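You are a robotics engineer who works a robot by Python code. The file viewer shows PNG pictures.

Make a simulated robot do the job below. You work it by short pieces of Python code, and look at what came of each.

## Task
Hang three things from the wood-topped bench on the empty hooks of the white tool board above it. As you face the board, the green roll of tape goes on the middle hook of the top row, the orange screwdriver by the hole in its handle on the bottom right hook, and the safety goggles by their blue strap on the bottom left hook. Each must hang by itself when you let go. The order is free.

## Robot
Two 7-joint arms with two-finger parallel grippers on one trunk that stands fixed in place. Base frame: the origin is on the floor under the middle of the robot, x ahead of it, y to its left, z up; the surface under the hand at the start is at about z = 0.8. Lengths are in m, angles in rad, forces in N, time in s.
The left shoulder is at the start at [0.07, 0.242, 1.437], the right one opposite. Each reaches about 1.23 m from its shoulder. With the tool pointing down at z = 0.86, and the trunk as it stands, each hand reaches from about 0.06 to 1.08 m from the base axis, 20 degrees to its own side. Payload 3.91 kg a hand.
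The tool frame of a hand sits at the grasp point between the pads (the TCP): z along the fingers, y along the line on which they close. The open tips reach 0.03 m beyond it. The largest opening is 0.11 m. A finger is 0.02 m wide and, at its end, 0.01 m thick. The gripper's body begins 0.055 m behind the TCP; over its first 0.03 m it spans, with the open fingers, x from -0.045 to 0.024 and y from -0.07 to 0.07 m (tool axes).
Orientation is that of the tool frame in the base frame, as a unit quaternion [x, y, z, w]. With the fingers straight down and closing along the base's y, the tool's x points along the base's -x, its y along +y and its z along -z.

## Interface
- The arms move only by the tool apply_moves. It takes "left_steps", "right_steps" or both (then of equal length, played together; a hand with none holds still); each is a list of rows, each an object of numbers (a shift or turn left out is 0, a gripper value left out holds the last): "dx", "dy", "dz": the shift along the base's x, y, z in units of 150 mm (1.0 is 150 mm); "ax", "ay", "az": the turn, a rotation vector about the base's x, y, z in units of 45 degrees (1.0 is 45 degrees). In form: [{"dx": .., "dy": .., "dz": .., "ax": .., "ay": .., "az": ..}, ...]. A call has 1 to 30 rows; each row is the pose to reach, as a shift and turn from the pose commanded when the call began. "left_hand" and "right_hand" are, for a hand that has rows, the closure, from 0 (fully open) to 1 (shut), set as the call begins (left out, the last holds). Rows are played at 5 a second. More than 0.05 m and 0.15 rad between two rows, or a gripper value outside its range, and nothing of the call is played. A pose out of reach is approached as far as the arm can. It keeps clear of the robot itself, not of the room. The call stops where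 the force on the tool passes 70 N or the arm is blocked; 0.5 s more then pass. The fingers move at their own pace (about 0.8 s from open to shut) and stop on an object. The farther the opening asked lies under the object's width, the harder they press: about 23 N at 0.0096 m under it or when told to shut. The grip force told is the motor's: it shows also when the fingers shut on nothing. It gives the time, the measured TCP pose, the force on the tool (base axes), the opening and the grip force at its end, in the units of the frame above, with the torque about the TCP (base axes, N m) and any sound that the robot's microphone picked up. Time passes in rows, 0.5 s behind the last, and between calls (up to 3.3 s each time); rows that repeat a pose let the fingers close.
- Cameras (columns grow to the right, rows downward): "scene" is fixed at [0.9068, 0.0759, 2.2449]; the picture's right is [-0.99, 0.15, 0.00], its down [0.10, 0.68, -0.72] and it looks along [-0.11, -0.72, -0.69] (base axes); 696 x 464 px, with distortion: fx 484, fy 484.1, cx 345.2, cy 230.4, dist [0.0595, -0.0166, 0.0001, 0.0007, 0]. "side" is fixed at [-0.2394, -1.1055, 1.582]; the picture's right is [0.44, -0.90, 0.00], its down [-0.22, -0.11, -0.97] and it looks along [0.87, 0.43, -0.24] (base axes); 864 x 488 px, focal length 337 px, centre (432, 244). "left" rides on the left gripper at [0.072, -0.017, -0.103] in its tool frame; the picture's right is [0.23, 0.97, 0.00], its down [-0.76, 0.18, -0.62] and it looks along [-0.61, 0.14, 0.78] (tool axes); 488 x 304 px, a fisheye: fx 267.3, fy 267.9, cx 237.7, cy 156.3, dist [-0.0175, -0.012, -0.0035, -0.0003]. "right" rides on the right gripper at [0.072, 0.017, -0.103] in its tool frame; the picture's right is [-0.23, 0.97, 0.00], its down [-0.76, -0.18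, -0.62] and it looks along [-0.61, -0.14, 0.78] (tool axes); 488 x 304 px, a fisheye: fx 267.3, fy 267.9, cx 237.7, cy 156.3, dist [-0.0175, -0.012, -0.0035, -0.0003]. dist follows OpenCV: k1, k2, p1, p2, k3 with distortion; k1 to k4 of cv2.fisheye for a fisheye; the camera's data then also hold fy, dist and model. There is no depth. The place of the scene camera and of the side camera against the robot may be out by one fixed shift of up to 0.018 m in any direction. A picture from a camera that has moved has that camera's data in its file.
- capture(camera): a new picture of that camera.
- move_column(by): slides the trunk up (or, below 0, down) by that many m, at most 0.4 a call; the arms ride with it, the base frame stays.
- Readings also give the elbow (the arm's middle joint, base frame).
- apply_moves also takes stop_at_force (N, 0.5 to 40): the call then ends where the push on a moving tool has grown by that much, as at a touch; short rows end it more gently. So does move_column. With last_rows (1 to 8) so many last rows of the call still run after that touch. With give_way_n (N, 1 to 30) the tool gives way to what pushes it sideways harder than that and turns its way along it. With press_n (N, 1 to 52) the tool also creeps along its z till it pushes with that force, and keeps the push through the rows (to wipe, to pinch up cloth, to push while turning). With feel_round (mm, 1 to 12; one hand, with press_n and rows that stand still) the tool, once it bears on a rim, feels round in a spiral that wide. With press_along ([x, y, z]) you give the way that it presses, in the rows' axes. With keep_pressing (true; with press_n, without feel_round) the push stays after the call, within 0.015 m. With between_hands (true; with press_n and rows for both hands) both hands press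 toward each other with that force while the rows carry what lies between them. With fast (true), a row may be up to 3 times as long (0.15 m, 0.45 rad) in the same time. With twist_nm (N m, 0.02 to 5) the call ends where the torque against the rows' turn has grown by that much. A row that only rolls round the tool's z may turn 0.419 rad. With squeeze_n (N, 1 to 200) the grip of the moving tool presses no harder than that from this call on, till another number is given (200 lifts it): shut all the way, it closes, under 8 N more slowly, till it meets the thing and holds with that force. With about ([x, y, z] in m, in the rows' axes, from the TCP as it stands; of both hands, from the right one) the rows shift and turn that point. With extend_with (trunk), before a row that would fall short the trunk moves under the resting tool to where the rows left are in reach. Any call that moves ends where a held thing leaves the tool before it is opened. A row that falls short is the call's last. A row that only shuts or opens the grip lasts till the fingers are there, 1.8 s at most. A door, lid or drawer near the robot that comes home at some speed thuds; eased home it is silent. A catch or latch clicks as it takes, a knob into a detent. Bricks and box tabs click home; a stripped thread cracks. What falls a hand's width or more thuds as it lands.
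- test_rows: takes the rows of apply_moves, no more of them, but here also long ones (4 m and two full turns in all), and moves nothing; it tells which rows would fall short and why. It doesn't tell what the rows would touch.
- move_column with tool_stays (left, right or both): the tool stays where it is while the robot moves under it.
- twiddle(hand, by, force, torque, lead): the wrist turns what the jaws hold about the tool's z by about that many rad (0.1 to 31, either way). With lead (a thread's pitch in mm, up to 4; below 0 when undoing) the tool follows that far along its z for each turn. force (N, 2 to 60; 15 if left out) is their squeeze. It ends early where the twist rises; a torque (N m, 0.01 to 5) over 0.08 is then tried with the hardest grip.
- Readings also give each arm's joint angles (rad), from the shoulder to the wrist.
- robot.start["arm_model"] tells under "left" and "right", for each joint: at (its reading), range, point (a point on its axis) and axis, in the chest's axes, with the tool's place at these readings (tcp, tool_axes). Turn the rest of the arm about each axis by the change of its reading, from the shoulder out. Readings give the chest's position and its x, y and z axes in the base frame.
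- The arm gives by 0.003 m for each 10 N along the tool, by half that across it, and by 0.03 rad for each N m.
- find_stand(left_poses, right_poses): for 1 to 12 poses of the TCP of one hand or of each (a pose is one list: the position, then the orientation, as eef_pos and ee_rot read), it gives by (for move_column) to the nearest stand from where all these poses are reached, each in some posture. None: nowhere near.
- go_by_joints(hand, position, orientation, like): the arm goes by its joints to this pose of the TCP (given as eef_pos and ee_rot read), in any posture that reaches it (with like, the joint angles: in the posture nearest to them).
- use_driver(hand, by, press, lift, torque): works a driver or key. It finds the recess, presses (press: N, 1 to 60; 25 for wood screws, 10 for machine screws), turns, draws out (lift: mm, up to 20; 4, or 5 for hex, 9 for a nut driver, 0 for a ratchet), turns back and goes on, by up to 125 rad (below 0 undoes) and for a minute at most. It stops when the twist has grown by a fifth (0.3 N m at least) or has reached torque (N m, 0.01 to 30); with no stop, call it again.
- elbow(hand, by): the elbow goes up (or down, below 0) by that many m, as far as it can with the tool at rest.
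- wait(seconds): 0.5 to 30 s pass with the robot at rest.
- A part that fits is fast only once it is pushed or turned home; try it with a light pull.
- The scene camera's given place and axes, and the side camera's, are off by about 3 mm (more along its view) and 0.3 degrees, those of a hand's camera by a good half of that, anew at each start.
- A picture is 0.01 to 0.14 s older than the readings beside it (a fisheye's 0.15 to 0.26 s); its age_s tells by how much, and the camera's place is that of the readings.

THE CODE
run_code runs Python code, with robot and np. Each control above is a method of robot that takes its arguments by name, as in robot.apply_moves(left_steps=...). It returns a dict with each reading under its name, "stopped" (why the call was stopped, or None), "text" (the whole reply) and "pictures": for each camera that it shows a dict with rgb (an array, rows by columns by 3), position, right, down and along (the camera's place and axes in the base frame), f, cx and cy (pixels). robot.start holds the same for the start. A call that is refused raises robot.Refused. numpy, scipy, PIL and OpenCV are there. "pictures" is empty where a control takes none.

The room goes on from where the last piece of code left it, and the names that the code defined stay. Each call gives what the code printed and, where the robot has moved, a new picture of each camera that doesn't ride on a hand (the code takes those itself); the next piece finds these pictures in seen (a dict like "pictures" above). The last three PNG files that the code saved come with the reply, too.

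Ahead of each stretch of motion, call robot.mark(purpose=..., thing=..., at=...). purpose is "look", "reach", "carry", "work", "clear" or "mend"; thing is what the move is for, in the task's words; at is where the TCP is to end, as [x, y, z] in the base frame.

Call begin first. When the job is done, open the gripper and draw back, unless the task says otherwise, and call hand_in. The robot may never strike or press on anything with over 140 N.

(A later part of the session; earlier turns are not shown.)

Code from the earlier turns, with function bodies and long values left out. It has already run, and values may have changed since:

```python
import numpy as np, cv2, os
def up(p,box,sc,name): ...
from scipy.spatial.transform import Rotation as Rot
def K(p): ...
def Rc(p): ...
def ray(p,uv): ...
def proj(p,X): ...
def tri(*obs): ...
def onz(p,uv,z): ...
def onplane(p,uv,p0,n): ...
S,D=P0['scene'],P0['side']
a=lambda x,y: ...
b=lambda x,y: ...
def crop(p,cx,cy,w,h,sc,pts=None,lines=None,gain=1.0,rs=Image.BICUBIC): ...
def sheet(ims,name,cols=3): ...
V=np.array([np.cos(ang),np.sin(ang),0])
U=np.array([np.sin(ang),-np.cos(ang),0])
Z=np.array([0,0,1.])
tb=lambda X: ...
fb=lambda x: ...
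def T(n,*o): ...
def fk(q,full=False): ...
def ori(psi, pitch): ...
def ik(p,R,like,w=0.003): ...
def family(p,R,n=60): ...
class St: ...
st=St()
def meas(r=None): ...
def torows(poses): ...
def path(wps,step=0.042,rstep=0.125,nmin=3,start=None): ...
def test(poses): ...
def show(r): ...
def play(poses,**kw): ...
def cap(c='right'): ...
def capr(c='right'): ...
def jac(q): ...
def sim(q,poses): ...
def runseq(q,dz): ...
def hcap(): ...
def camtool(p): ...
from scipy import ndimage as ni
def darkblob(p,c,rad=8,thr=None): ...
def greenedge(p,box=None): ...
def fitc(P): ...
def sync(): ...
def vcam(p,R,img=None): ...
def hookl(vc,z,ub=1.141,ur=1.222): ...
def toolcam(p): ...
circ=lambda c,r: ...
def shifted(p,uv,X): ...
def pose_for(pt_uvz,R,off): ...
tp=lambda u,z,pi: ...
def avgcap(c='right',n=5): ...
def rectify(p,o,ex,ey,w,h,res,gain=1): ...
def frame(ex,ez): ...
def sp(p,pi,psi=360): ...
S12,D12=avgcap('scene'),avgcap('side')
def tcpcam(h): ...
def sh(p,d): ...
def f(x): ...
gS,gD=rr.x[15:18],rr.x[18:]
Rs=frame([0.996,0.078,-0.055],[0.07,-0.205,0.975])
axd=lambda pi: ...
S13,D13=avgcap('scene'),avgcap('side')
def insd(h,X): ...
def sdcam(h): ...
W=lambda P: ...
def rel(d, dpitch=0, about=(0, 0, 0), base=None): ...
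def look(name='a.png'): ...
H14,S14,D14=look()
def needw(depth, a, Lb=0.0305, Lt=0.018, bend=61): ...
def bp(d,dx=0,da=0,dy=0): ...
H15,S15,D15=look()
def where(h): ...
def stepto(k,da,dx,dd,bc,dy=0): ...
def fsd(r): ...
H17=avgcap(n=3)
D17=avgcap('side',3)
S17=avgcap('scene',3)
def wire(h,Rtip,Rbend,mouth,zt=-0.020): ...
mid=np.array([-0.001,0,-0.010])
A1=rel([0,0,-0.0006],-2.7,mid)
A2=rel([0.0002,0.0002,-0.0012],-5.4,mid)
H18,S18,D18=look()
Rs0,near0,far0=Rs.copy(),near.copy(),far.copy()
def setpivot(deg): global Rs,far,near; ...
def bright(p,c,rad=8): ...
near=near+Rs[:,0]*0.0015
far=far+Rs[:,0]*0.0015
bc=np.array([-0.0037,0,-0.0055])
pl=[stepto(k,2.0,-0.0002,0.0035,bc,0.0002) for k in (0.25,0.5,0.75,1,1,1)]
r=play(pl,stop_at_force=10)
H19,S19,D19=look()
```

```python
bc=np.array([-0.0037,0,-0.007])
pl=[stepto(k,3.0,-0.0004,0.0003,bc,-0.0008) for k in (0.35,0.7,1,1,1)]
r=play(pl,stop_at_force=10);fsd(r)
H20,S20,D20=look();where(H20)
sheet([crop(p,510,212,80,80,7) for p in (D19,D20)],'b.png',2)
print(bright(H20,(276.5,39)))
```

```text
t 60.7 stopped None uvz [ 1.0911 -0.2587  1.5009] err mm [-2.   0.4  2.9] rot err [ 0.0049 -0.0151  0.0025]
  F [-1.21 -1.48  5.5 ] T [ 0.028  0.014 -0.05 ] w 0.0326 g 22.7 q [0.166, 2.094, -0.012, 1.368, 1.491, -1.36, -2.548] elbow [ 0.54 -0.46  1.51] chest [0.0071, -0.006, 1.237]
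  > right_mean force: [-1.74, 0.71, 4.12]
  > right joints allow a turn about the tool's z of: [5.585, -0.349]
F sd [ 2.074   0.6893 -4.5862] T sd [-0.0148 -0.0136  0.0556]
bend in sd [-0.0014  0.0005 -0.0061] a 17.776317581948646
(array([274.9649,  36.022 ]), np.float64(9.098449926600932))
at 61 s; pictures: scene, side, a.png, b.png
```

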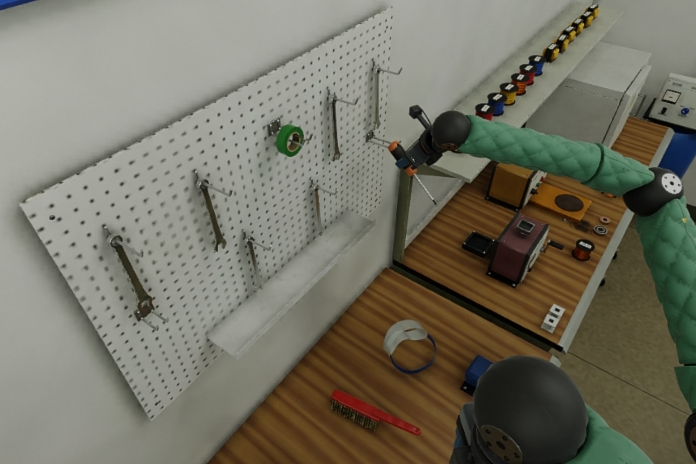

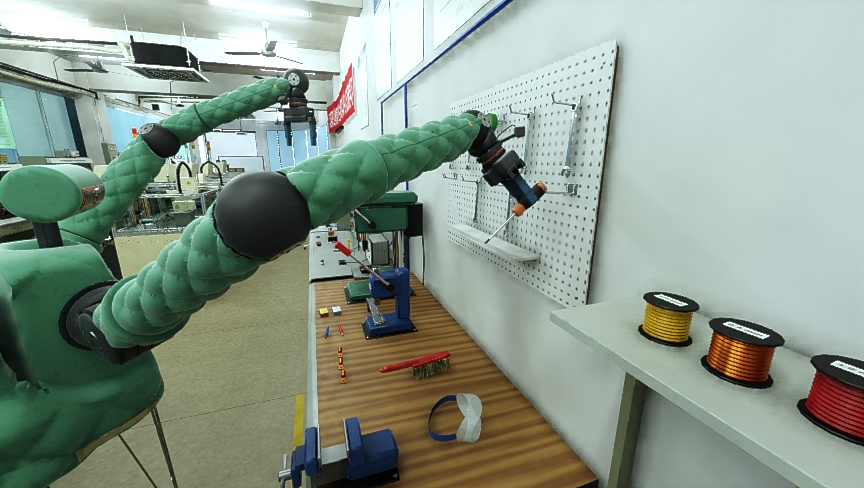

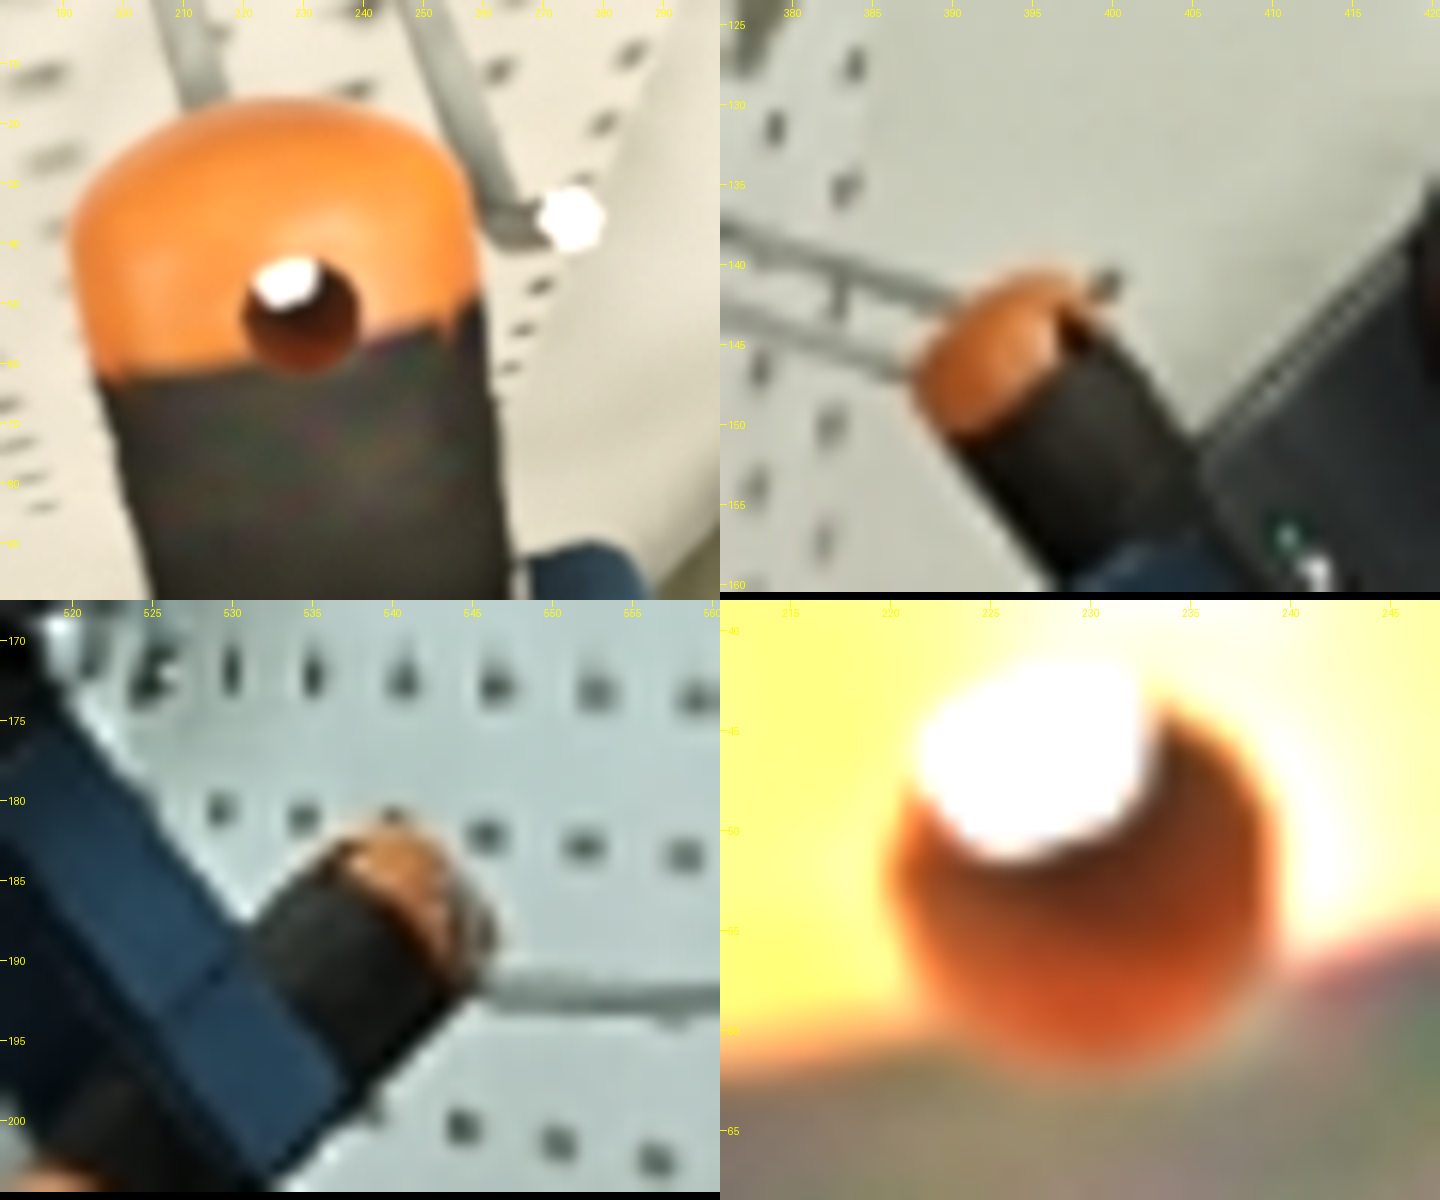

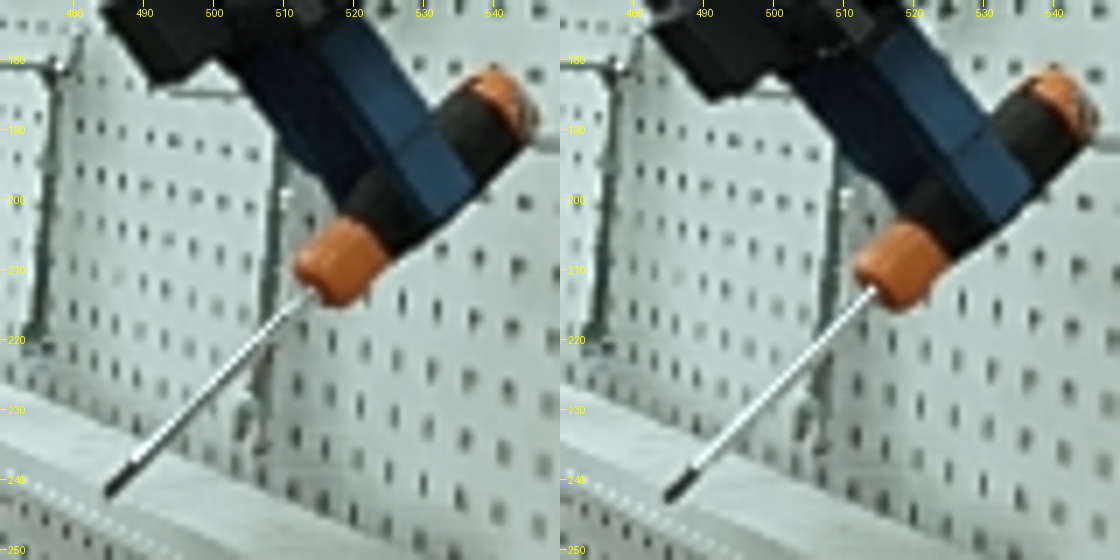

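```python
def orange_cent(p,c,rad):
    im=p['rgb'].astype(float);o=np.clip((im[...,0]-im[...,2]+8)/(im[...,0]+im[...,2]+20)/0.4,0,1)
    yy,xx=np.mgrid[:o.shape[0],:o.shape[1]];w=o*((xx-c[0])**2+(yy-c[1])**2<rad**2)*(im[...,0]-im[...,2]>8)
    return np.array([(w*xx).sum(),(w*yy).sum()])/w.sum()
vp=-0.264
Dsq={13:D13,14:D14,15:D15,16:D17,18:D18,19:D19,20:D20}
ims=[rectify(sh(p,gD),fb([1.085,vp,1.47]),U,-Z,700,620,0.0003) for p in (D17,D20)]
ims+=[rectify(sh(p,gD),fb([1.135,vp,1.51]),U,-Z,700,620,0.0001) for p in (D12,D20)]
sheet(ims,'a.png',2)
ims=[rectify(sh(p,gS),fb([1.135,vp,1.51]),U,-Z,700,620,0.0001,1.4) for p in (S,S13,S17,S20)]
sheet(ims,'b.png',2)
col={13:(510,194),14:(513,198),15:(516,206),16:(517,207.5),18:(517,207),19:(518,209),20:(518,209)}
capc={13:(538,176),14:(541,181),15:(540,183),16:(540,183),18:(541,184.5),19:(541,185),20:(541,185)}
for k,p in Dsq.items():
    c1=orange_cent(p,col[k],10);c2=orange_cent(p,capc[k],9)
    A=tb(onplane(sh(p,gD),c1,fb([0,vp,0]),V));Bq=tb(onplane(sh(p,gD),c2,fb([0,vp,0]),V))
    print(k,c1,c2,A,Bq,np.degrees(np.arctan2(Bq[2]-A[2],Bq[0]-A[0])))
```

```text
13 [511.0164 192.6951] [537.5022 176.1733] [ 1.0572 -0.264   1.5027] [ 1.1281 -0.264   1.54  ] 27.719870286258878
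14 [513.7415 198.2962] [540.1635 181.4565] [ 1.0655 -0.264   1.4892] [ 1.1369 -0.264   1.5273] 28.088819055203384
15 [517.1016 206.1606] [540.4573 184.8092] [ 1.0762 -0.264   1.4699] [ 1.1385 -0.264   1.5192] 38.343610815023794
16 [518.08   207.3148] [540.1312 184.3405] [ 1.0791 -0.264   1.467 ] [ 1.1375 -0.264   1.5204] 42.45584880005
18 [517.5052 206.7579] [541.0069 185.8533] [ 1.0774 -0.264   1.4684] [ 1.1403 -0.264   1.5167] 37.47835445632742
19 [518.866  208.5818] [540.9917 186.1801] [ 1.0815 -0.264   1.4638] [ 1.1404 -0.264   1.5159] 41.51913657030318
20 [518.8778 208.9393] [540.9745 186.2806] [ 1.0816 -0.264   1.4629] [ 1.1403 -0.264   1.5156] 41.922046517171346
at 61 s; pictures: a.png, b.png
```

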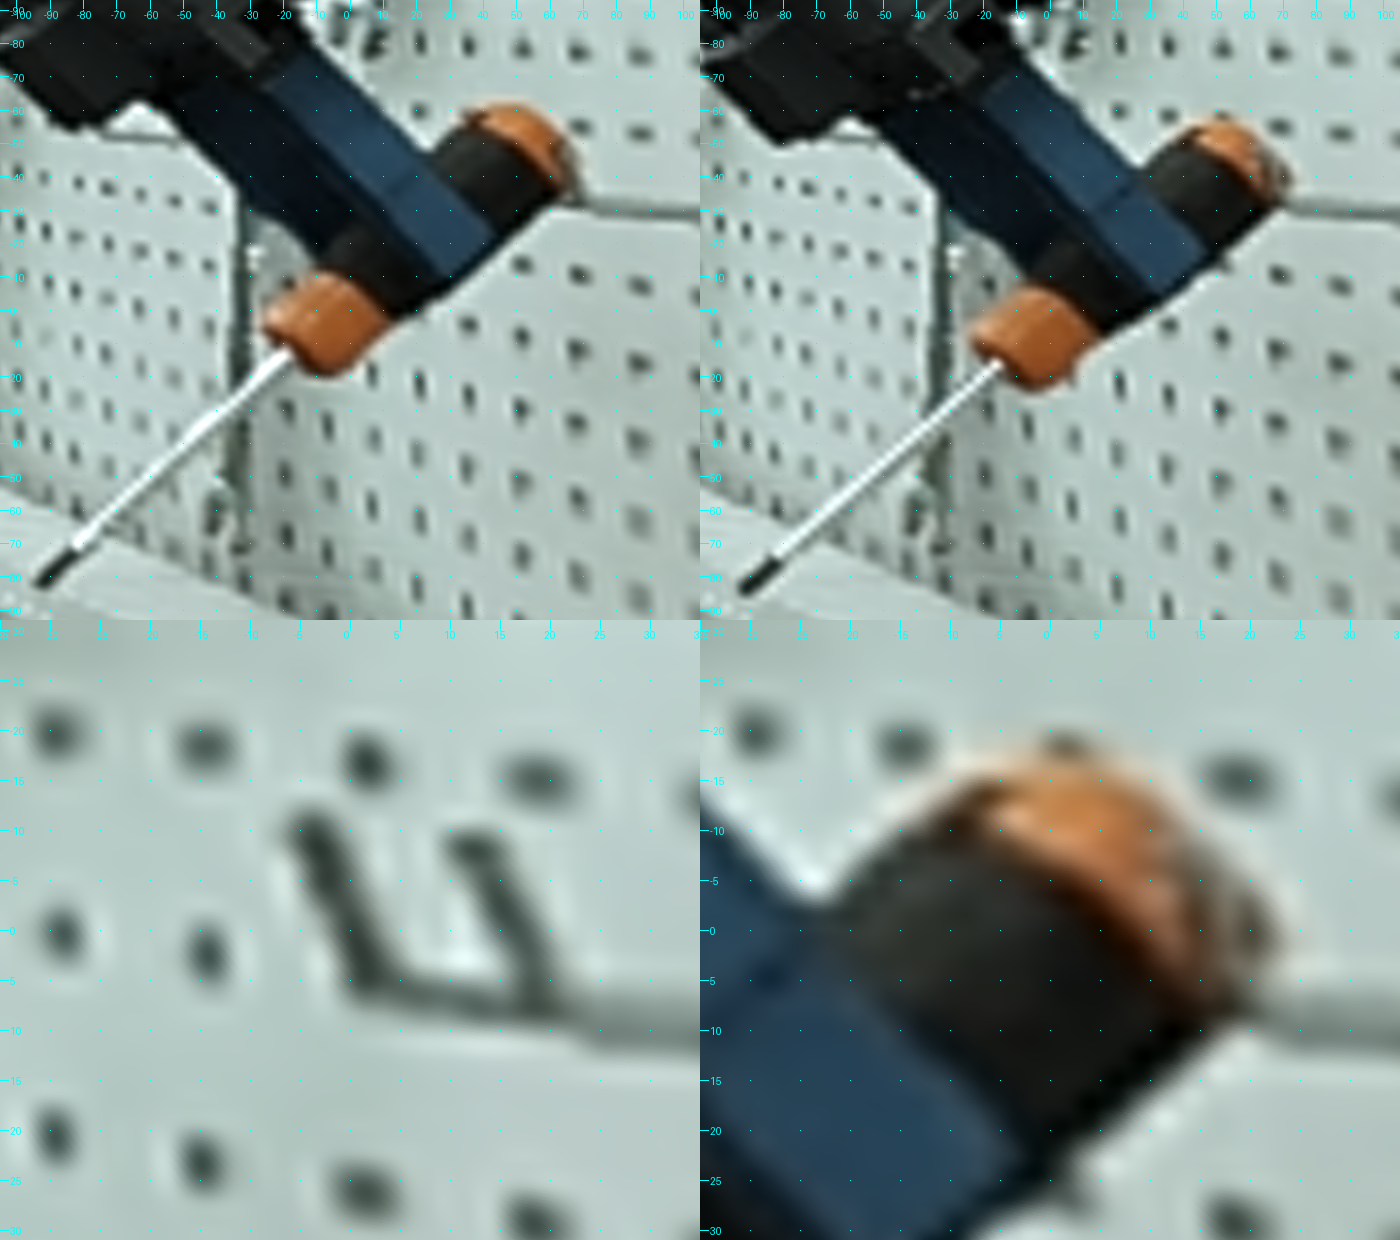

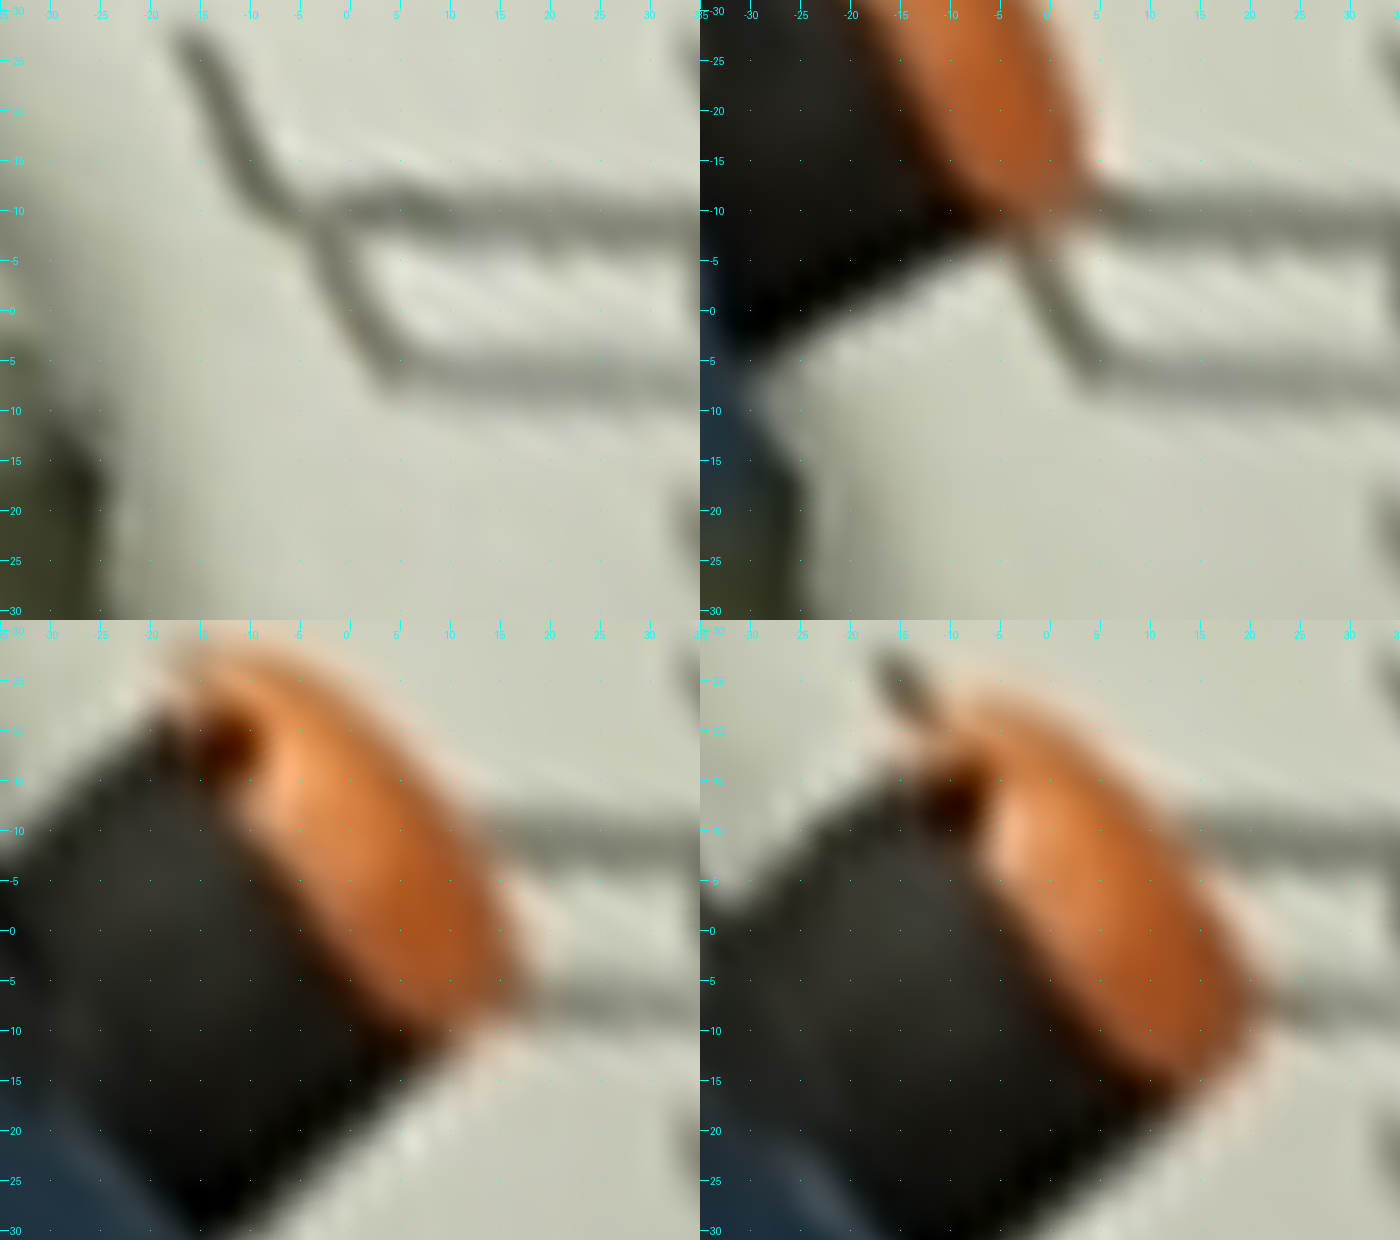

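```python
setpivot(-0.9);m=onz(sdcam(H20),(229.8,52.3),-0.0305);print(m)
near=near+Rs[:,0]*m[0];far=far+Rs[:,0]*m[0]
Dbg=D['rgb'].astype(float)
def sdpose(p,guess):
    # collar centroid and the shaft's pitch in the prong's plane, from the side camera
    c1=orange_cent(p,guess,10);c1=orange_cent(p,c1,10);pc=sh(p,gD)
    A=tb(onplane(pc,c1,fb([0,vp,0]),V))
    g=p['rgb'].astype(float).mean(2);b_=Dbg.mean(2);k=np.median(g[150:260,560:590]/b_[150:260,560:590]);df=np.clip(b_*k-g-25,0,None)
    angs=np.arange(20,100,0.1);sc=[]
    for an in angs:
        e=np.array([np.cos(np.radians(an)),0,np.sin(np.radians(an))]);uv=proj(pc,fb(A-np.linspace(0.104,0.114,8)[:,None]*e))
        sc.append(ni.map_coordinates(df,[uv[:,1],uv[:,0]],order=1).mean())
    sc=np.array(sc);i=sc.argmax();w=np.clip(sc-sc[i]*.3,0,None)*(abs(angs-angs[i])<3);an=(w*angs).sum()/w.sum()
    ex=np.array([np.cos(np.radians(an)),0,np.sin(np.radians(an))]);ez=axd(an);hc=A+0.074*ex;bw=np.array([1.1378,vp,1.504])-hc
    return c1,an,bw@ex*1000,-(bw@ez)*1000+15.25
for k,p in Dsq.items(): print(k,sdpose(p,col[k]))
bc=np.array([-0.0025,0,-0.009])
A2=stepto(1,-2.0,0.0002,-0.0014,bc,0.0002)
pl=[stepto(.5,-2.0,0.0002,-0.0014,bc,0.0002),A2]+[rel([0,0,0.0022*k],base=rel([0,0,0],1.2*k*k,bc,base=A2)) for k in (0.2,0.5,0.8,1,1,1)]
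r=play(pl,stop_at_force=10);fsd(r)
H21,S21,D21=look();where(H21);o=sdpose(D21,col[20]);print(o,bright(H21,(276.5,39)))
```

```text
[ 0.0006 -0.0001 -0.0305]
13 (array([511.0164, 192.6951]), np.float64(28.517770441272237), np.float64(-2.5267304062013833), np.float64(-22.10899106736226))
14 (array([513.7415, 198.2962]), np.float64(28.617505184524465), np.float64(-3.457511651365404), np.float64(-6.360768217152856))
15 (array([517.1016, 206.1606]), np.float64(38.7773832441665), np.float64(-4.609462771516647), np.float64(3.2246267580204133))
16 (array([518.08  , 207.3148]), np.float64(42.21496458344583), np.float64(-5.671592194976797), np.float64(3.227307877774864))
18 (array([517.5052, 206.7579]), np.float64(37.364332052040126), np.float64(-4.405377815696339), np.float64(6.878534550482268))
19 (array([518.866 , 208.5818]), np.float64(40.60380869852675), np.float64(-5.135484810625606), np.float64(9.153798140700534))
20 (array([518.8778, 208.9393]), np.float64(41.07713632894313), np.float64(-4.687382292013581), np.float64(9.3061873769085))
t 62.5 stopped None uvz [ 1.0914 -0.259   1.5011] err mm [-2.3  0.3  2.9] rot err [ 0.0009 -0.0113 -0.0013]
  F [-5.23  1.02  4.  ] T [-0.007 -0.007  0.03 ] w 0.0326 g 22.4 q [0.155, 2.096, -0.005, 1.358, 1.501, -1.37, -2.56] elbow [ 0.55 -0.46  1.51] chest [0.007, -0.0053, 1.237]
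  > right_mean force: [-2.03, 3.01, 3.69]
  > right joints allow a turn about the tool's z of: [5.585, -0.349]
F sd [ 0.1459 -0.7092 -5.5732] T sd [ 0.0145  0.007  -0.0272]
bend in sd [-0.002  -0.0005 -0.0083] a 16.983105061406093
(array([518.9268, 209.0431]), np.float64(41.18712782310068), np.float64(-4.645813634860885), np.float64(9.471480176268633)) (array([275.0188,  36.3952]), np.float64(9.320803520571387))
at 63 s; pictures: scene, side, a.png
```

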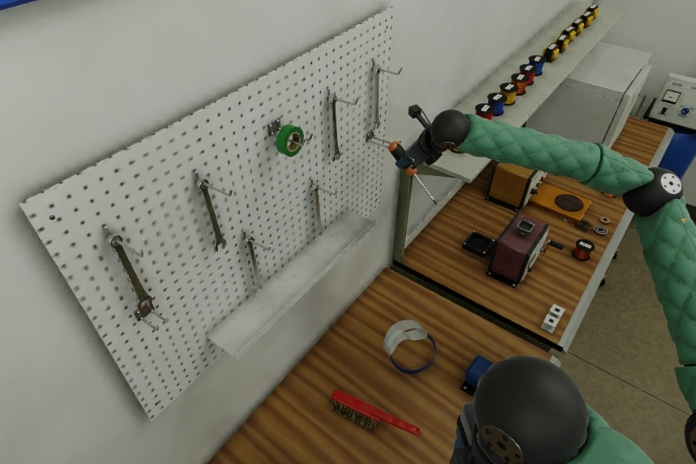

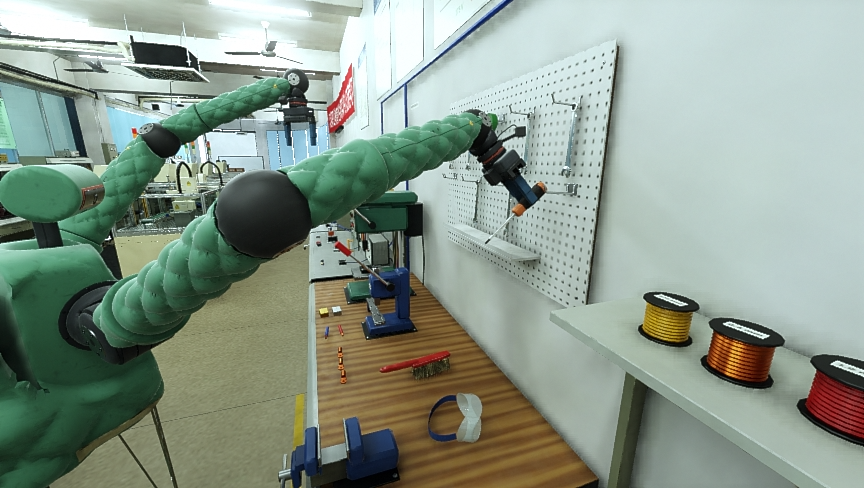

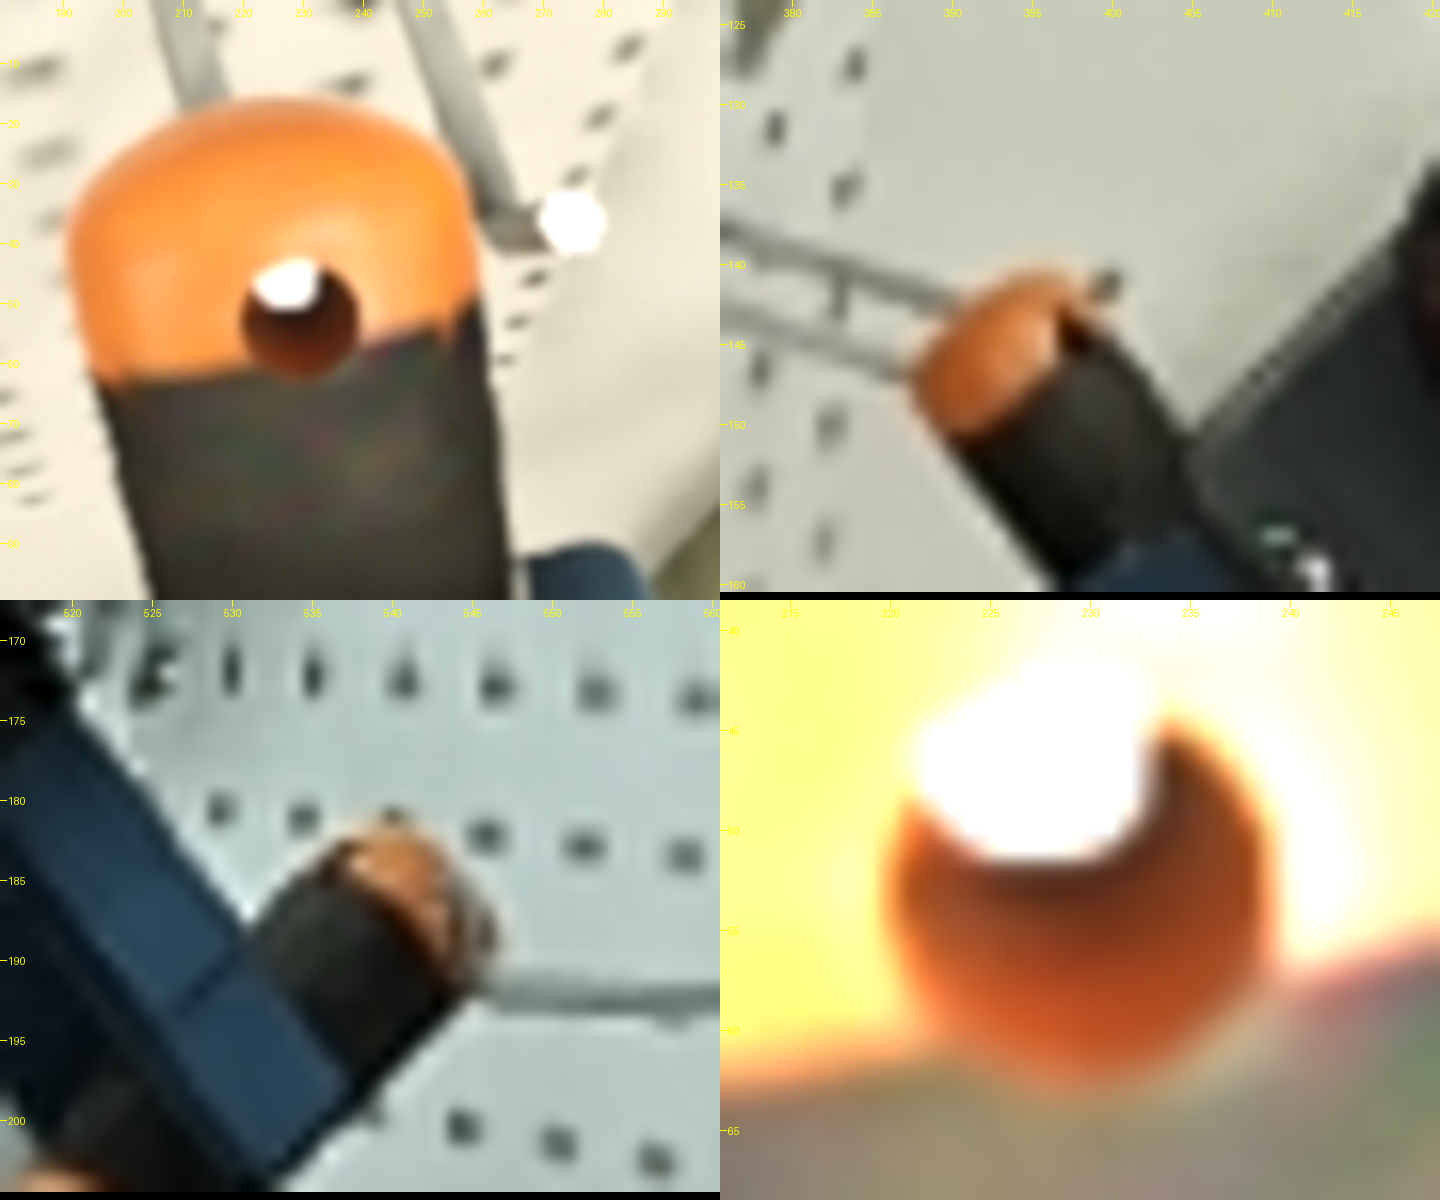

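```python
def roll(deg,about,base=None):
    p,R=base or (st.p,st.R);A=R@Rs;c=p+R@(far+Rs@np.array(about,float))
    Q=Rot.from_rotvec(A[:,2]*np.radians(deg)).as_matrix();return (c+Q@(p-c),Q@R)
hc=np.array([0.0003,-0.0015,-0.015])
P21=(st.p.copy(),st.R.copy())
A1=rel([0,0,-0.002]);A2=rel([0,0,-0.004],base=rel([0,0,0],-0.8,hc))
pl=[A1,A2]+[roll(d,hc,A2) for d in (2.5,7,13,19,23,23,23)]
r=play(pl,stop_at_force=12);fsd(r)
H22,S22,D22=look()
```

```text
t 64.5 stopped None uvz [ 1.0949 -0.2426  1.5054] err mm [0.4 0.3 0.5] rot err [-0.0021 -0.0096  0.0019]
  F [4.24 0.12 1.3 ] T [-0.021  0.007  0.11 ] w 0.0326 g 22.4 q [0.072, 2.114, 0.068, 1.29, 1.6, -1.433, -2.211] elbow [ 0.56 -0.44  1.52] chest [0.01, -0.0069, 1.2364]
  > right_mean force: [3.45, -2.01, -0.03]
  > right joints allow a turn about the tool's z of: [5.236, -0.698]
F sd [ 2.6614 -2.2168  2.0664] T sd [ 0.0479 -0.0281 -0.0976]
at 65 s; pictures: scene, side, a.png
```

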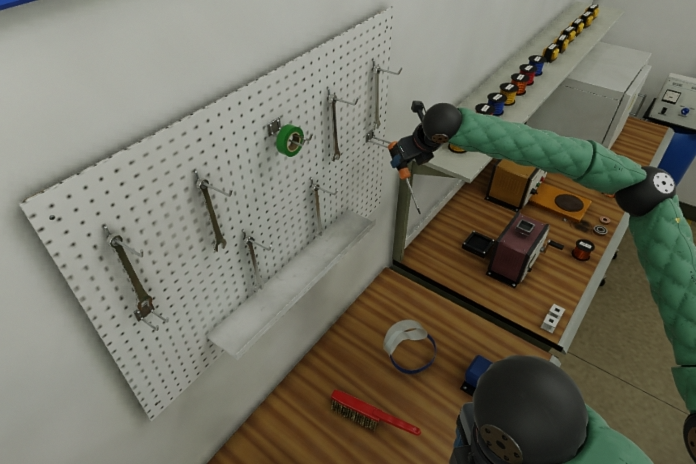

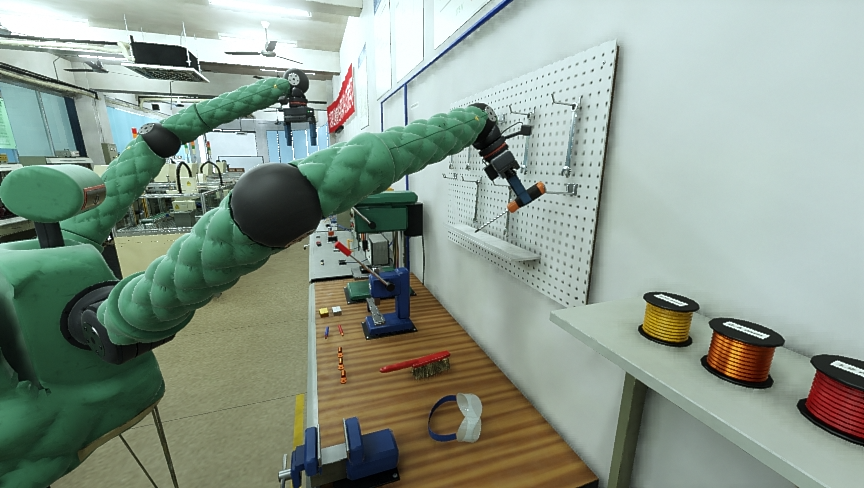

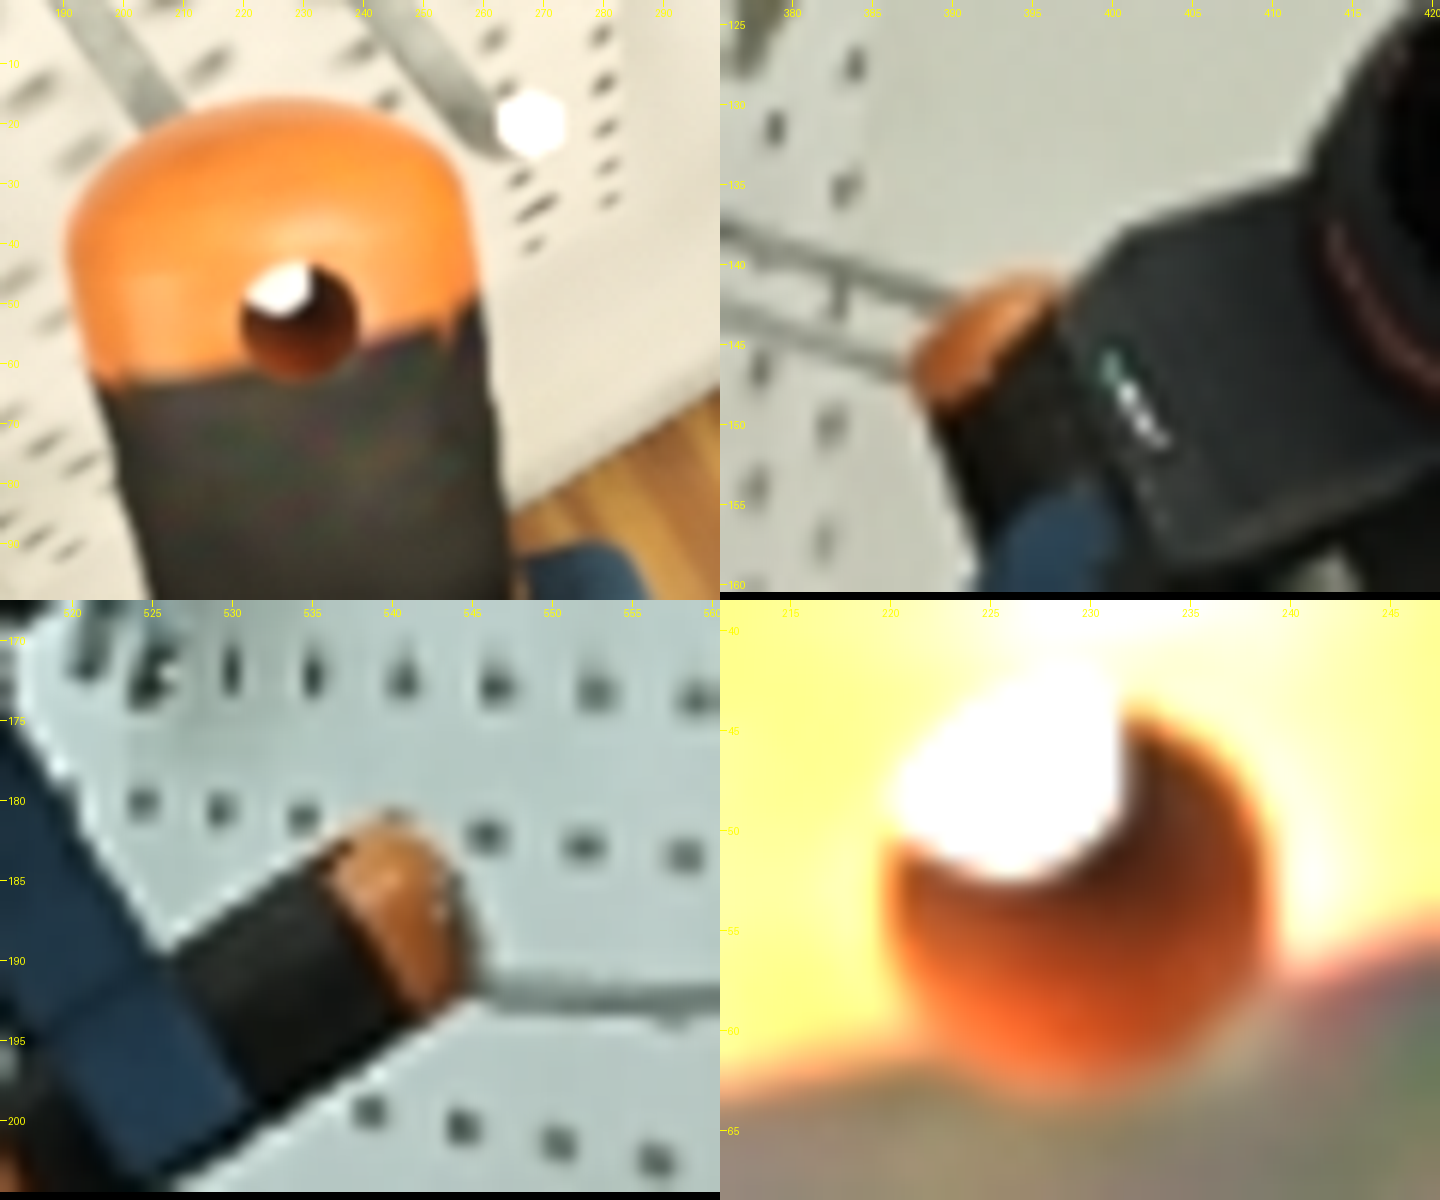

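```python
hc=np.array([0.0006,0.0003,-0.015])
A2=rel([0.0008,-0.0005,0.0007])
pl=[roll(d,hc,A2) for d in (2.5,7,13,18.5,22,22,22)]
r=play(pl,stop_at_force=12);fsd(r)
H23,S23,D23=look()
print(tb(r['right_mean force'])+[0,0,.6])
```

```text
t 66.1 stopped None uvz [ 1.1052 -0.2287  1.5112] err mm [ 1.2  1.5 -0.6] rot err [-0.0125 -0.0068 -0.0085]
  F [-2.9   0.51 -1.3 ] T [ 0.     0.042 -0.09 ] w 0.0326 g 22.6 q [-0.01, 2.138, 0.117, 1.208, 1.703, -1.449, -1.88] elbow [ 0.57 -0.42  1.53] chest [0.0089, -0.0069, 1.2352]
  > right_mean force: [-1.92, 0.97, -1.34]
  > right joints allow a turn about the tool's z of: [5.061, -1.047]
F sd [-0.9648  1.9209 -0.7445] T sd [-0.0717  0.0103  0.0683]
[-2.047 -0.661 -0.74 ]
at 66 s; pictures: scene, side, a.png
```

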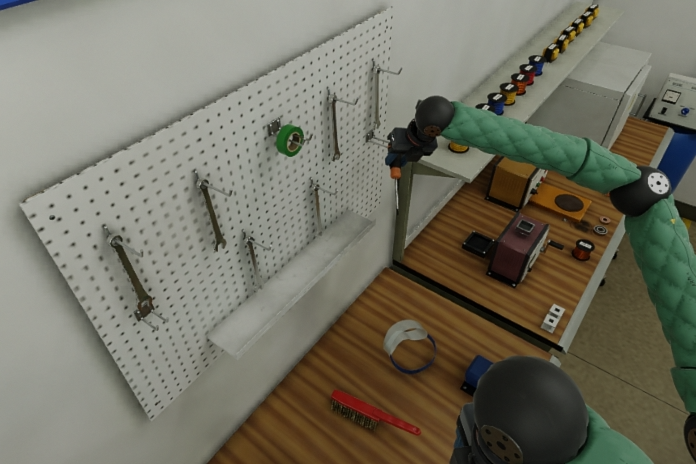

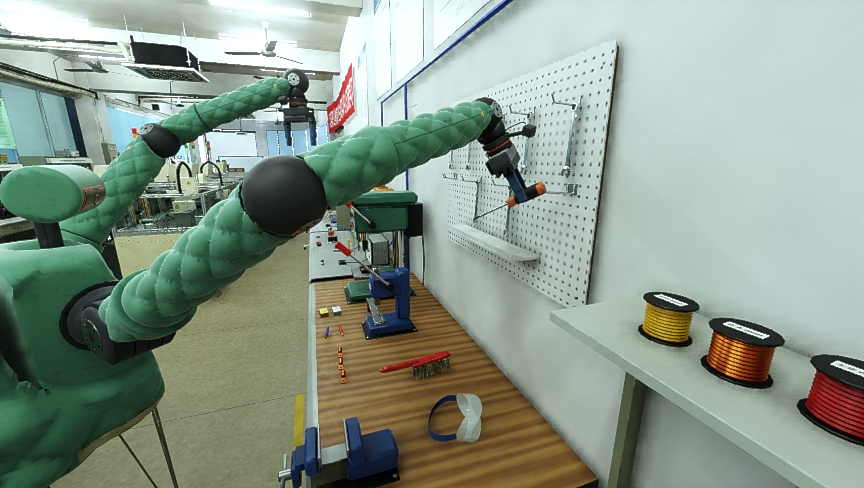

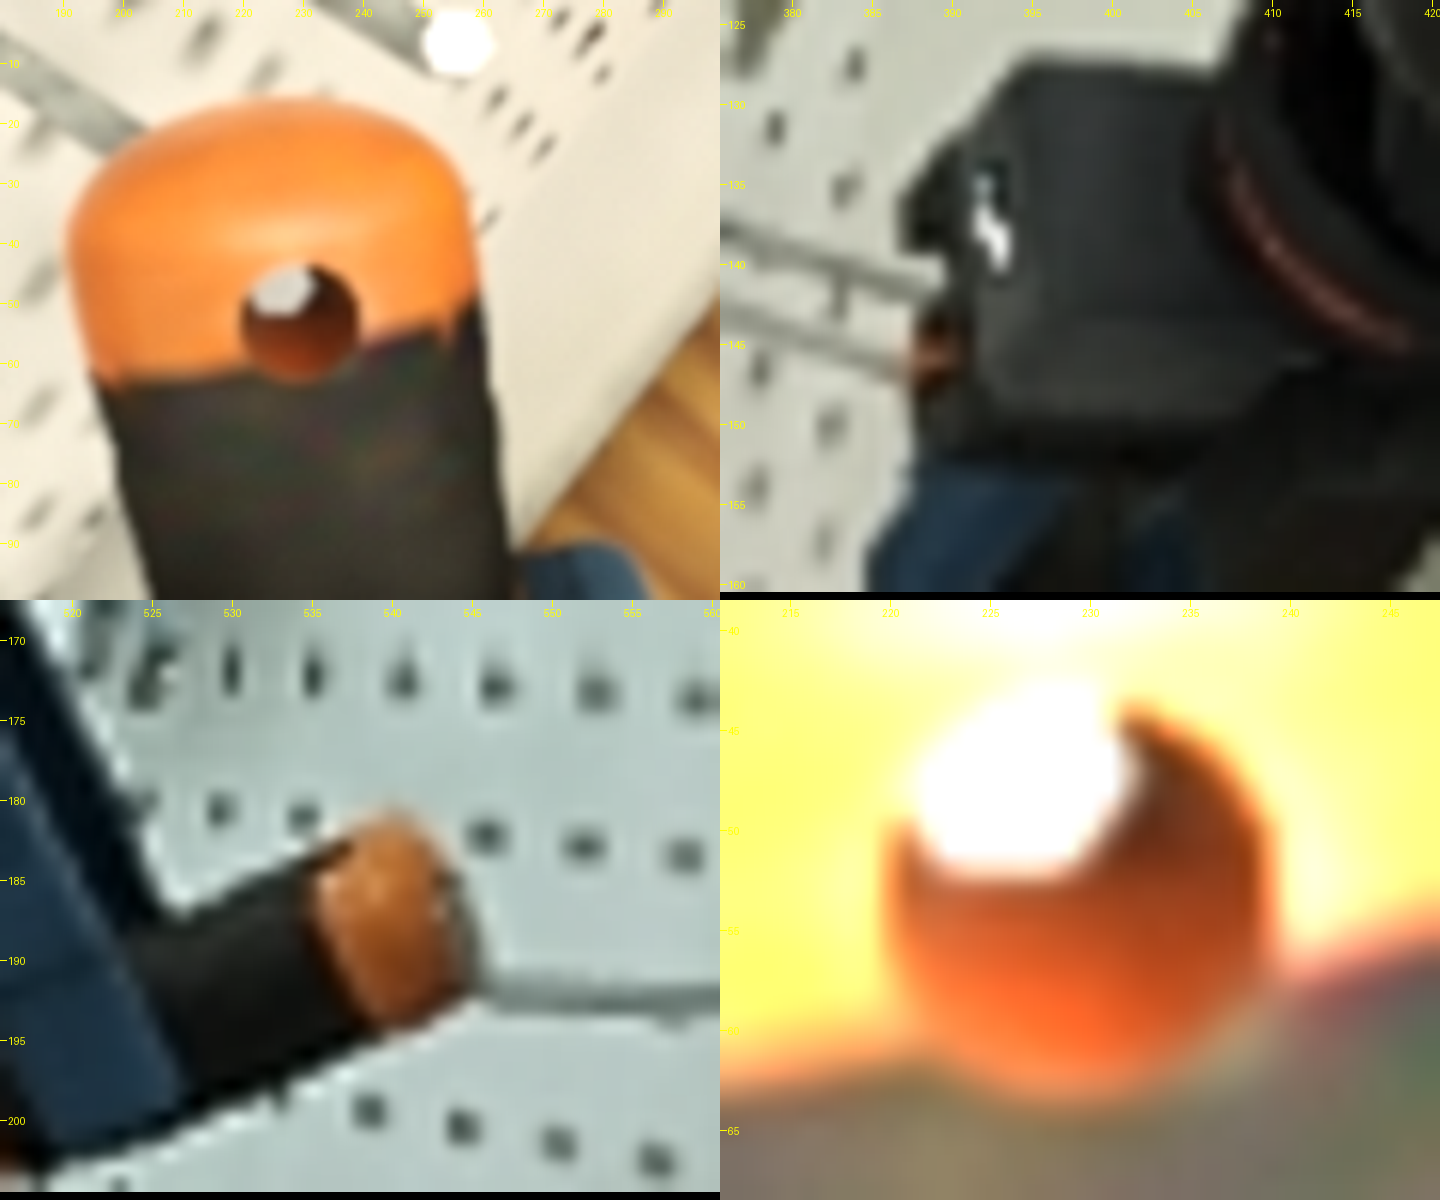

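```python
def pstep(k,da,dxp,dd,dv,bc,base=None):
    # pitch up by da about bc; shift dxp across the bore in the hook's plane, dd along the bore, dv to the left
    q=rel([0,0,0],da*k,bc,base=base);ez=(q[1]@Rs)[:,2];xp=np.cross(ez,V);xp/=np.linalg.norm(xp)
    return (q[0]+k*(dxp*xp+dd*ez+dv*V),q[1])
def fpl(r):
    p,R=meas(r);ez=(R@Rs)[:,2];xp=np.cross(ez,V);F=np.array(r.get('right_mean force',r['right_ft_force']))+[0,0,0.6]
    M=np.array(r['right_torque'])-np.cross(R@(far+Rs@[0,0,-0.01525]),F)
    print('pitch %.1f lean %.1f'%(np.degrees(np.arctan2(ez@U,-ez[2])),np.degrees(np.arcsin(ez@V))),'F across,left,along',np.round([F@xp,F@V,F@ez],2),'M at hole: about across, pitch-up, roll',np.round([M@xp,-M@V,M@ez],3))
fpl(st.r)
bc=np.array([-0.002,0.002,-0.009])
A2=pstep(1,0,-0.0007,0,-0.0006,bc)
pl=[A2]+[pstep(k,5,0,0.0018,0,bc,A2) for k in (0.2,0.45,0.7,0.9,1,1,1)]
r=play(pl,stop_at_force=12);fpl(r)
H24,S24,D24=look()
sheet([crop(p,510,205,80,60,7) for p in (D23,D24)]+[crop(p,400,185,80,60,7) for p in (S23,S24)],'b.png',2)
```

```text
pitch 40.2 lean -0.9 F across,left,along [-2.04 -0.66 -0.74] M at hole: about across, pitch-up, roll [-0.019 -0.021 -0.018]
t 67.9 stopped None uvz [ 1.1039 -0.2292  1.509 ] err mm [-0.5  1.5  2.1] rot err [-0.011  -0.0044 -0.0028]
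  F [-2.96  1.57  4.6 ] T [-0.141  0.142 -0.06 ] w 0.0325 g 22.3 q [0.045, 2.115, 0.089, 1.271, 1.632, -1.386, -1.834] elbow [ 0.56 -0.43  1.52] chest [0.0085, -0.0062, 1.2345]
  > right_mean force: [-0.55, 3.07, 4.48]
  > right joints allow a turn about the tool's z of: [4.887, -1.047]
pitch 45.0 lean -0.6 F across,left,along [ 1.79  1.8  -5.41] M at hole: about across, pitch-up, roll [ 0.001 -0.325  0.048]
at 68 s; pictures: scene, side, a.png, b.png
```

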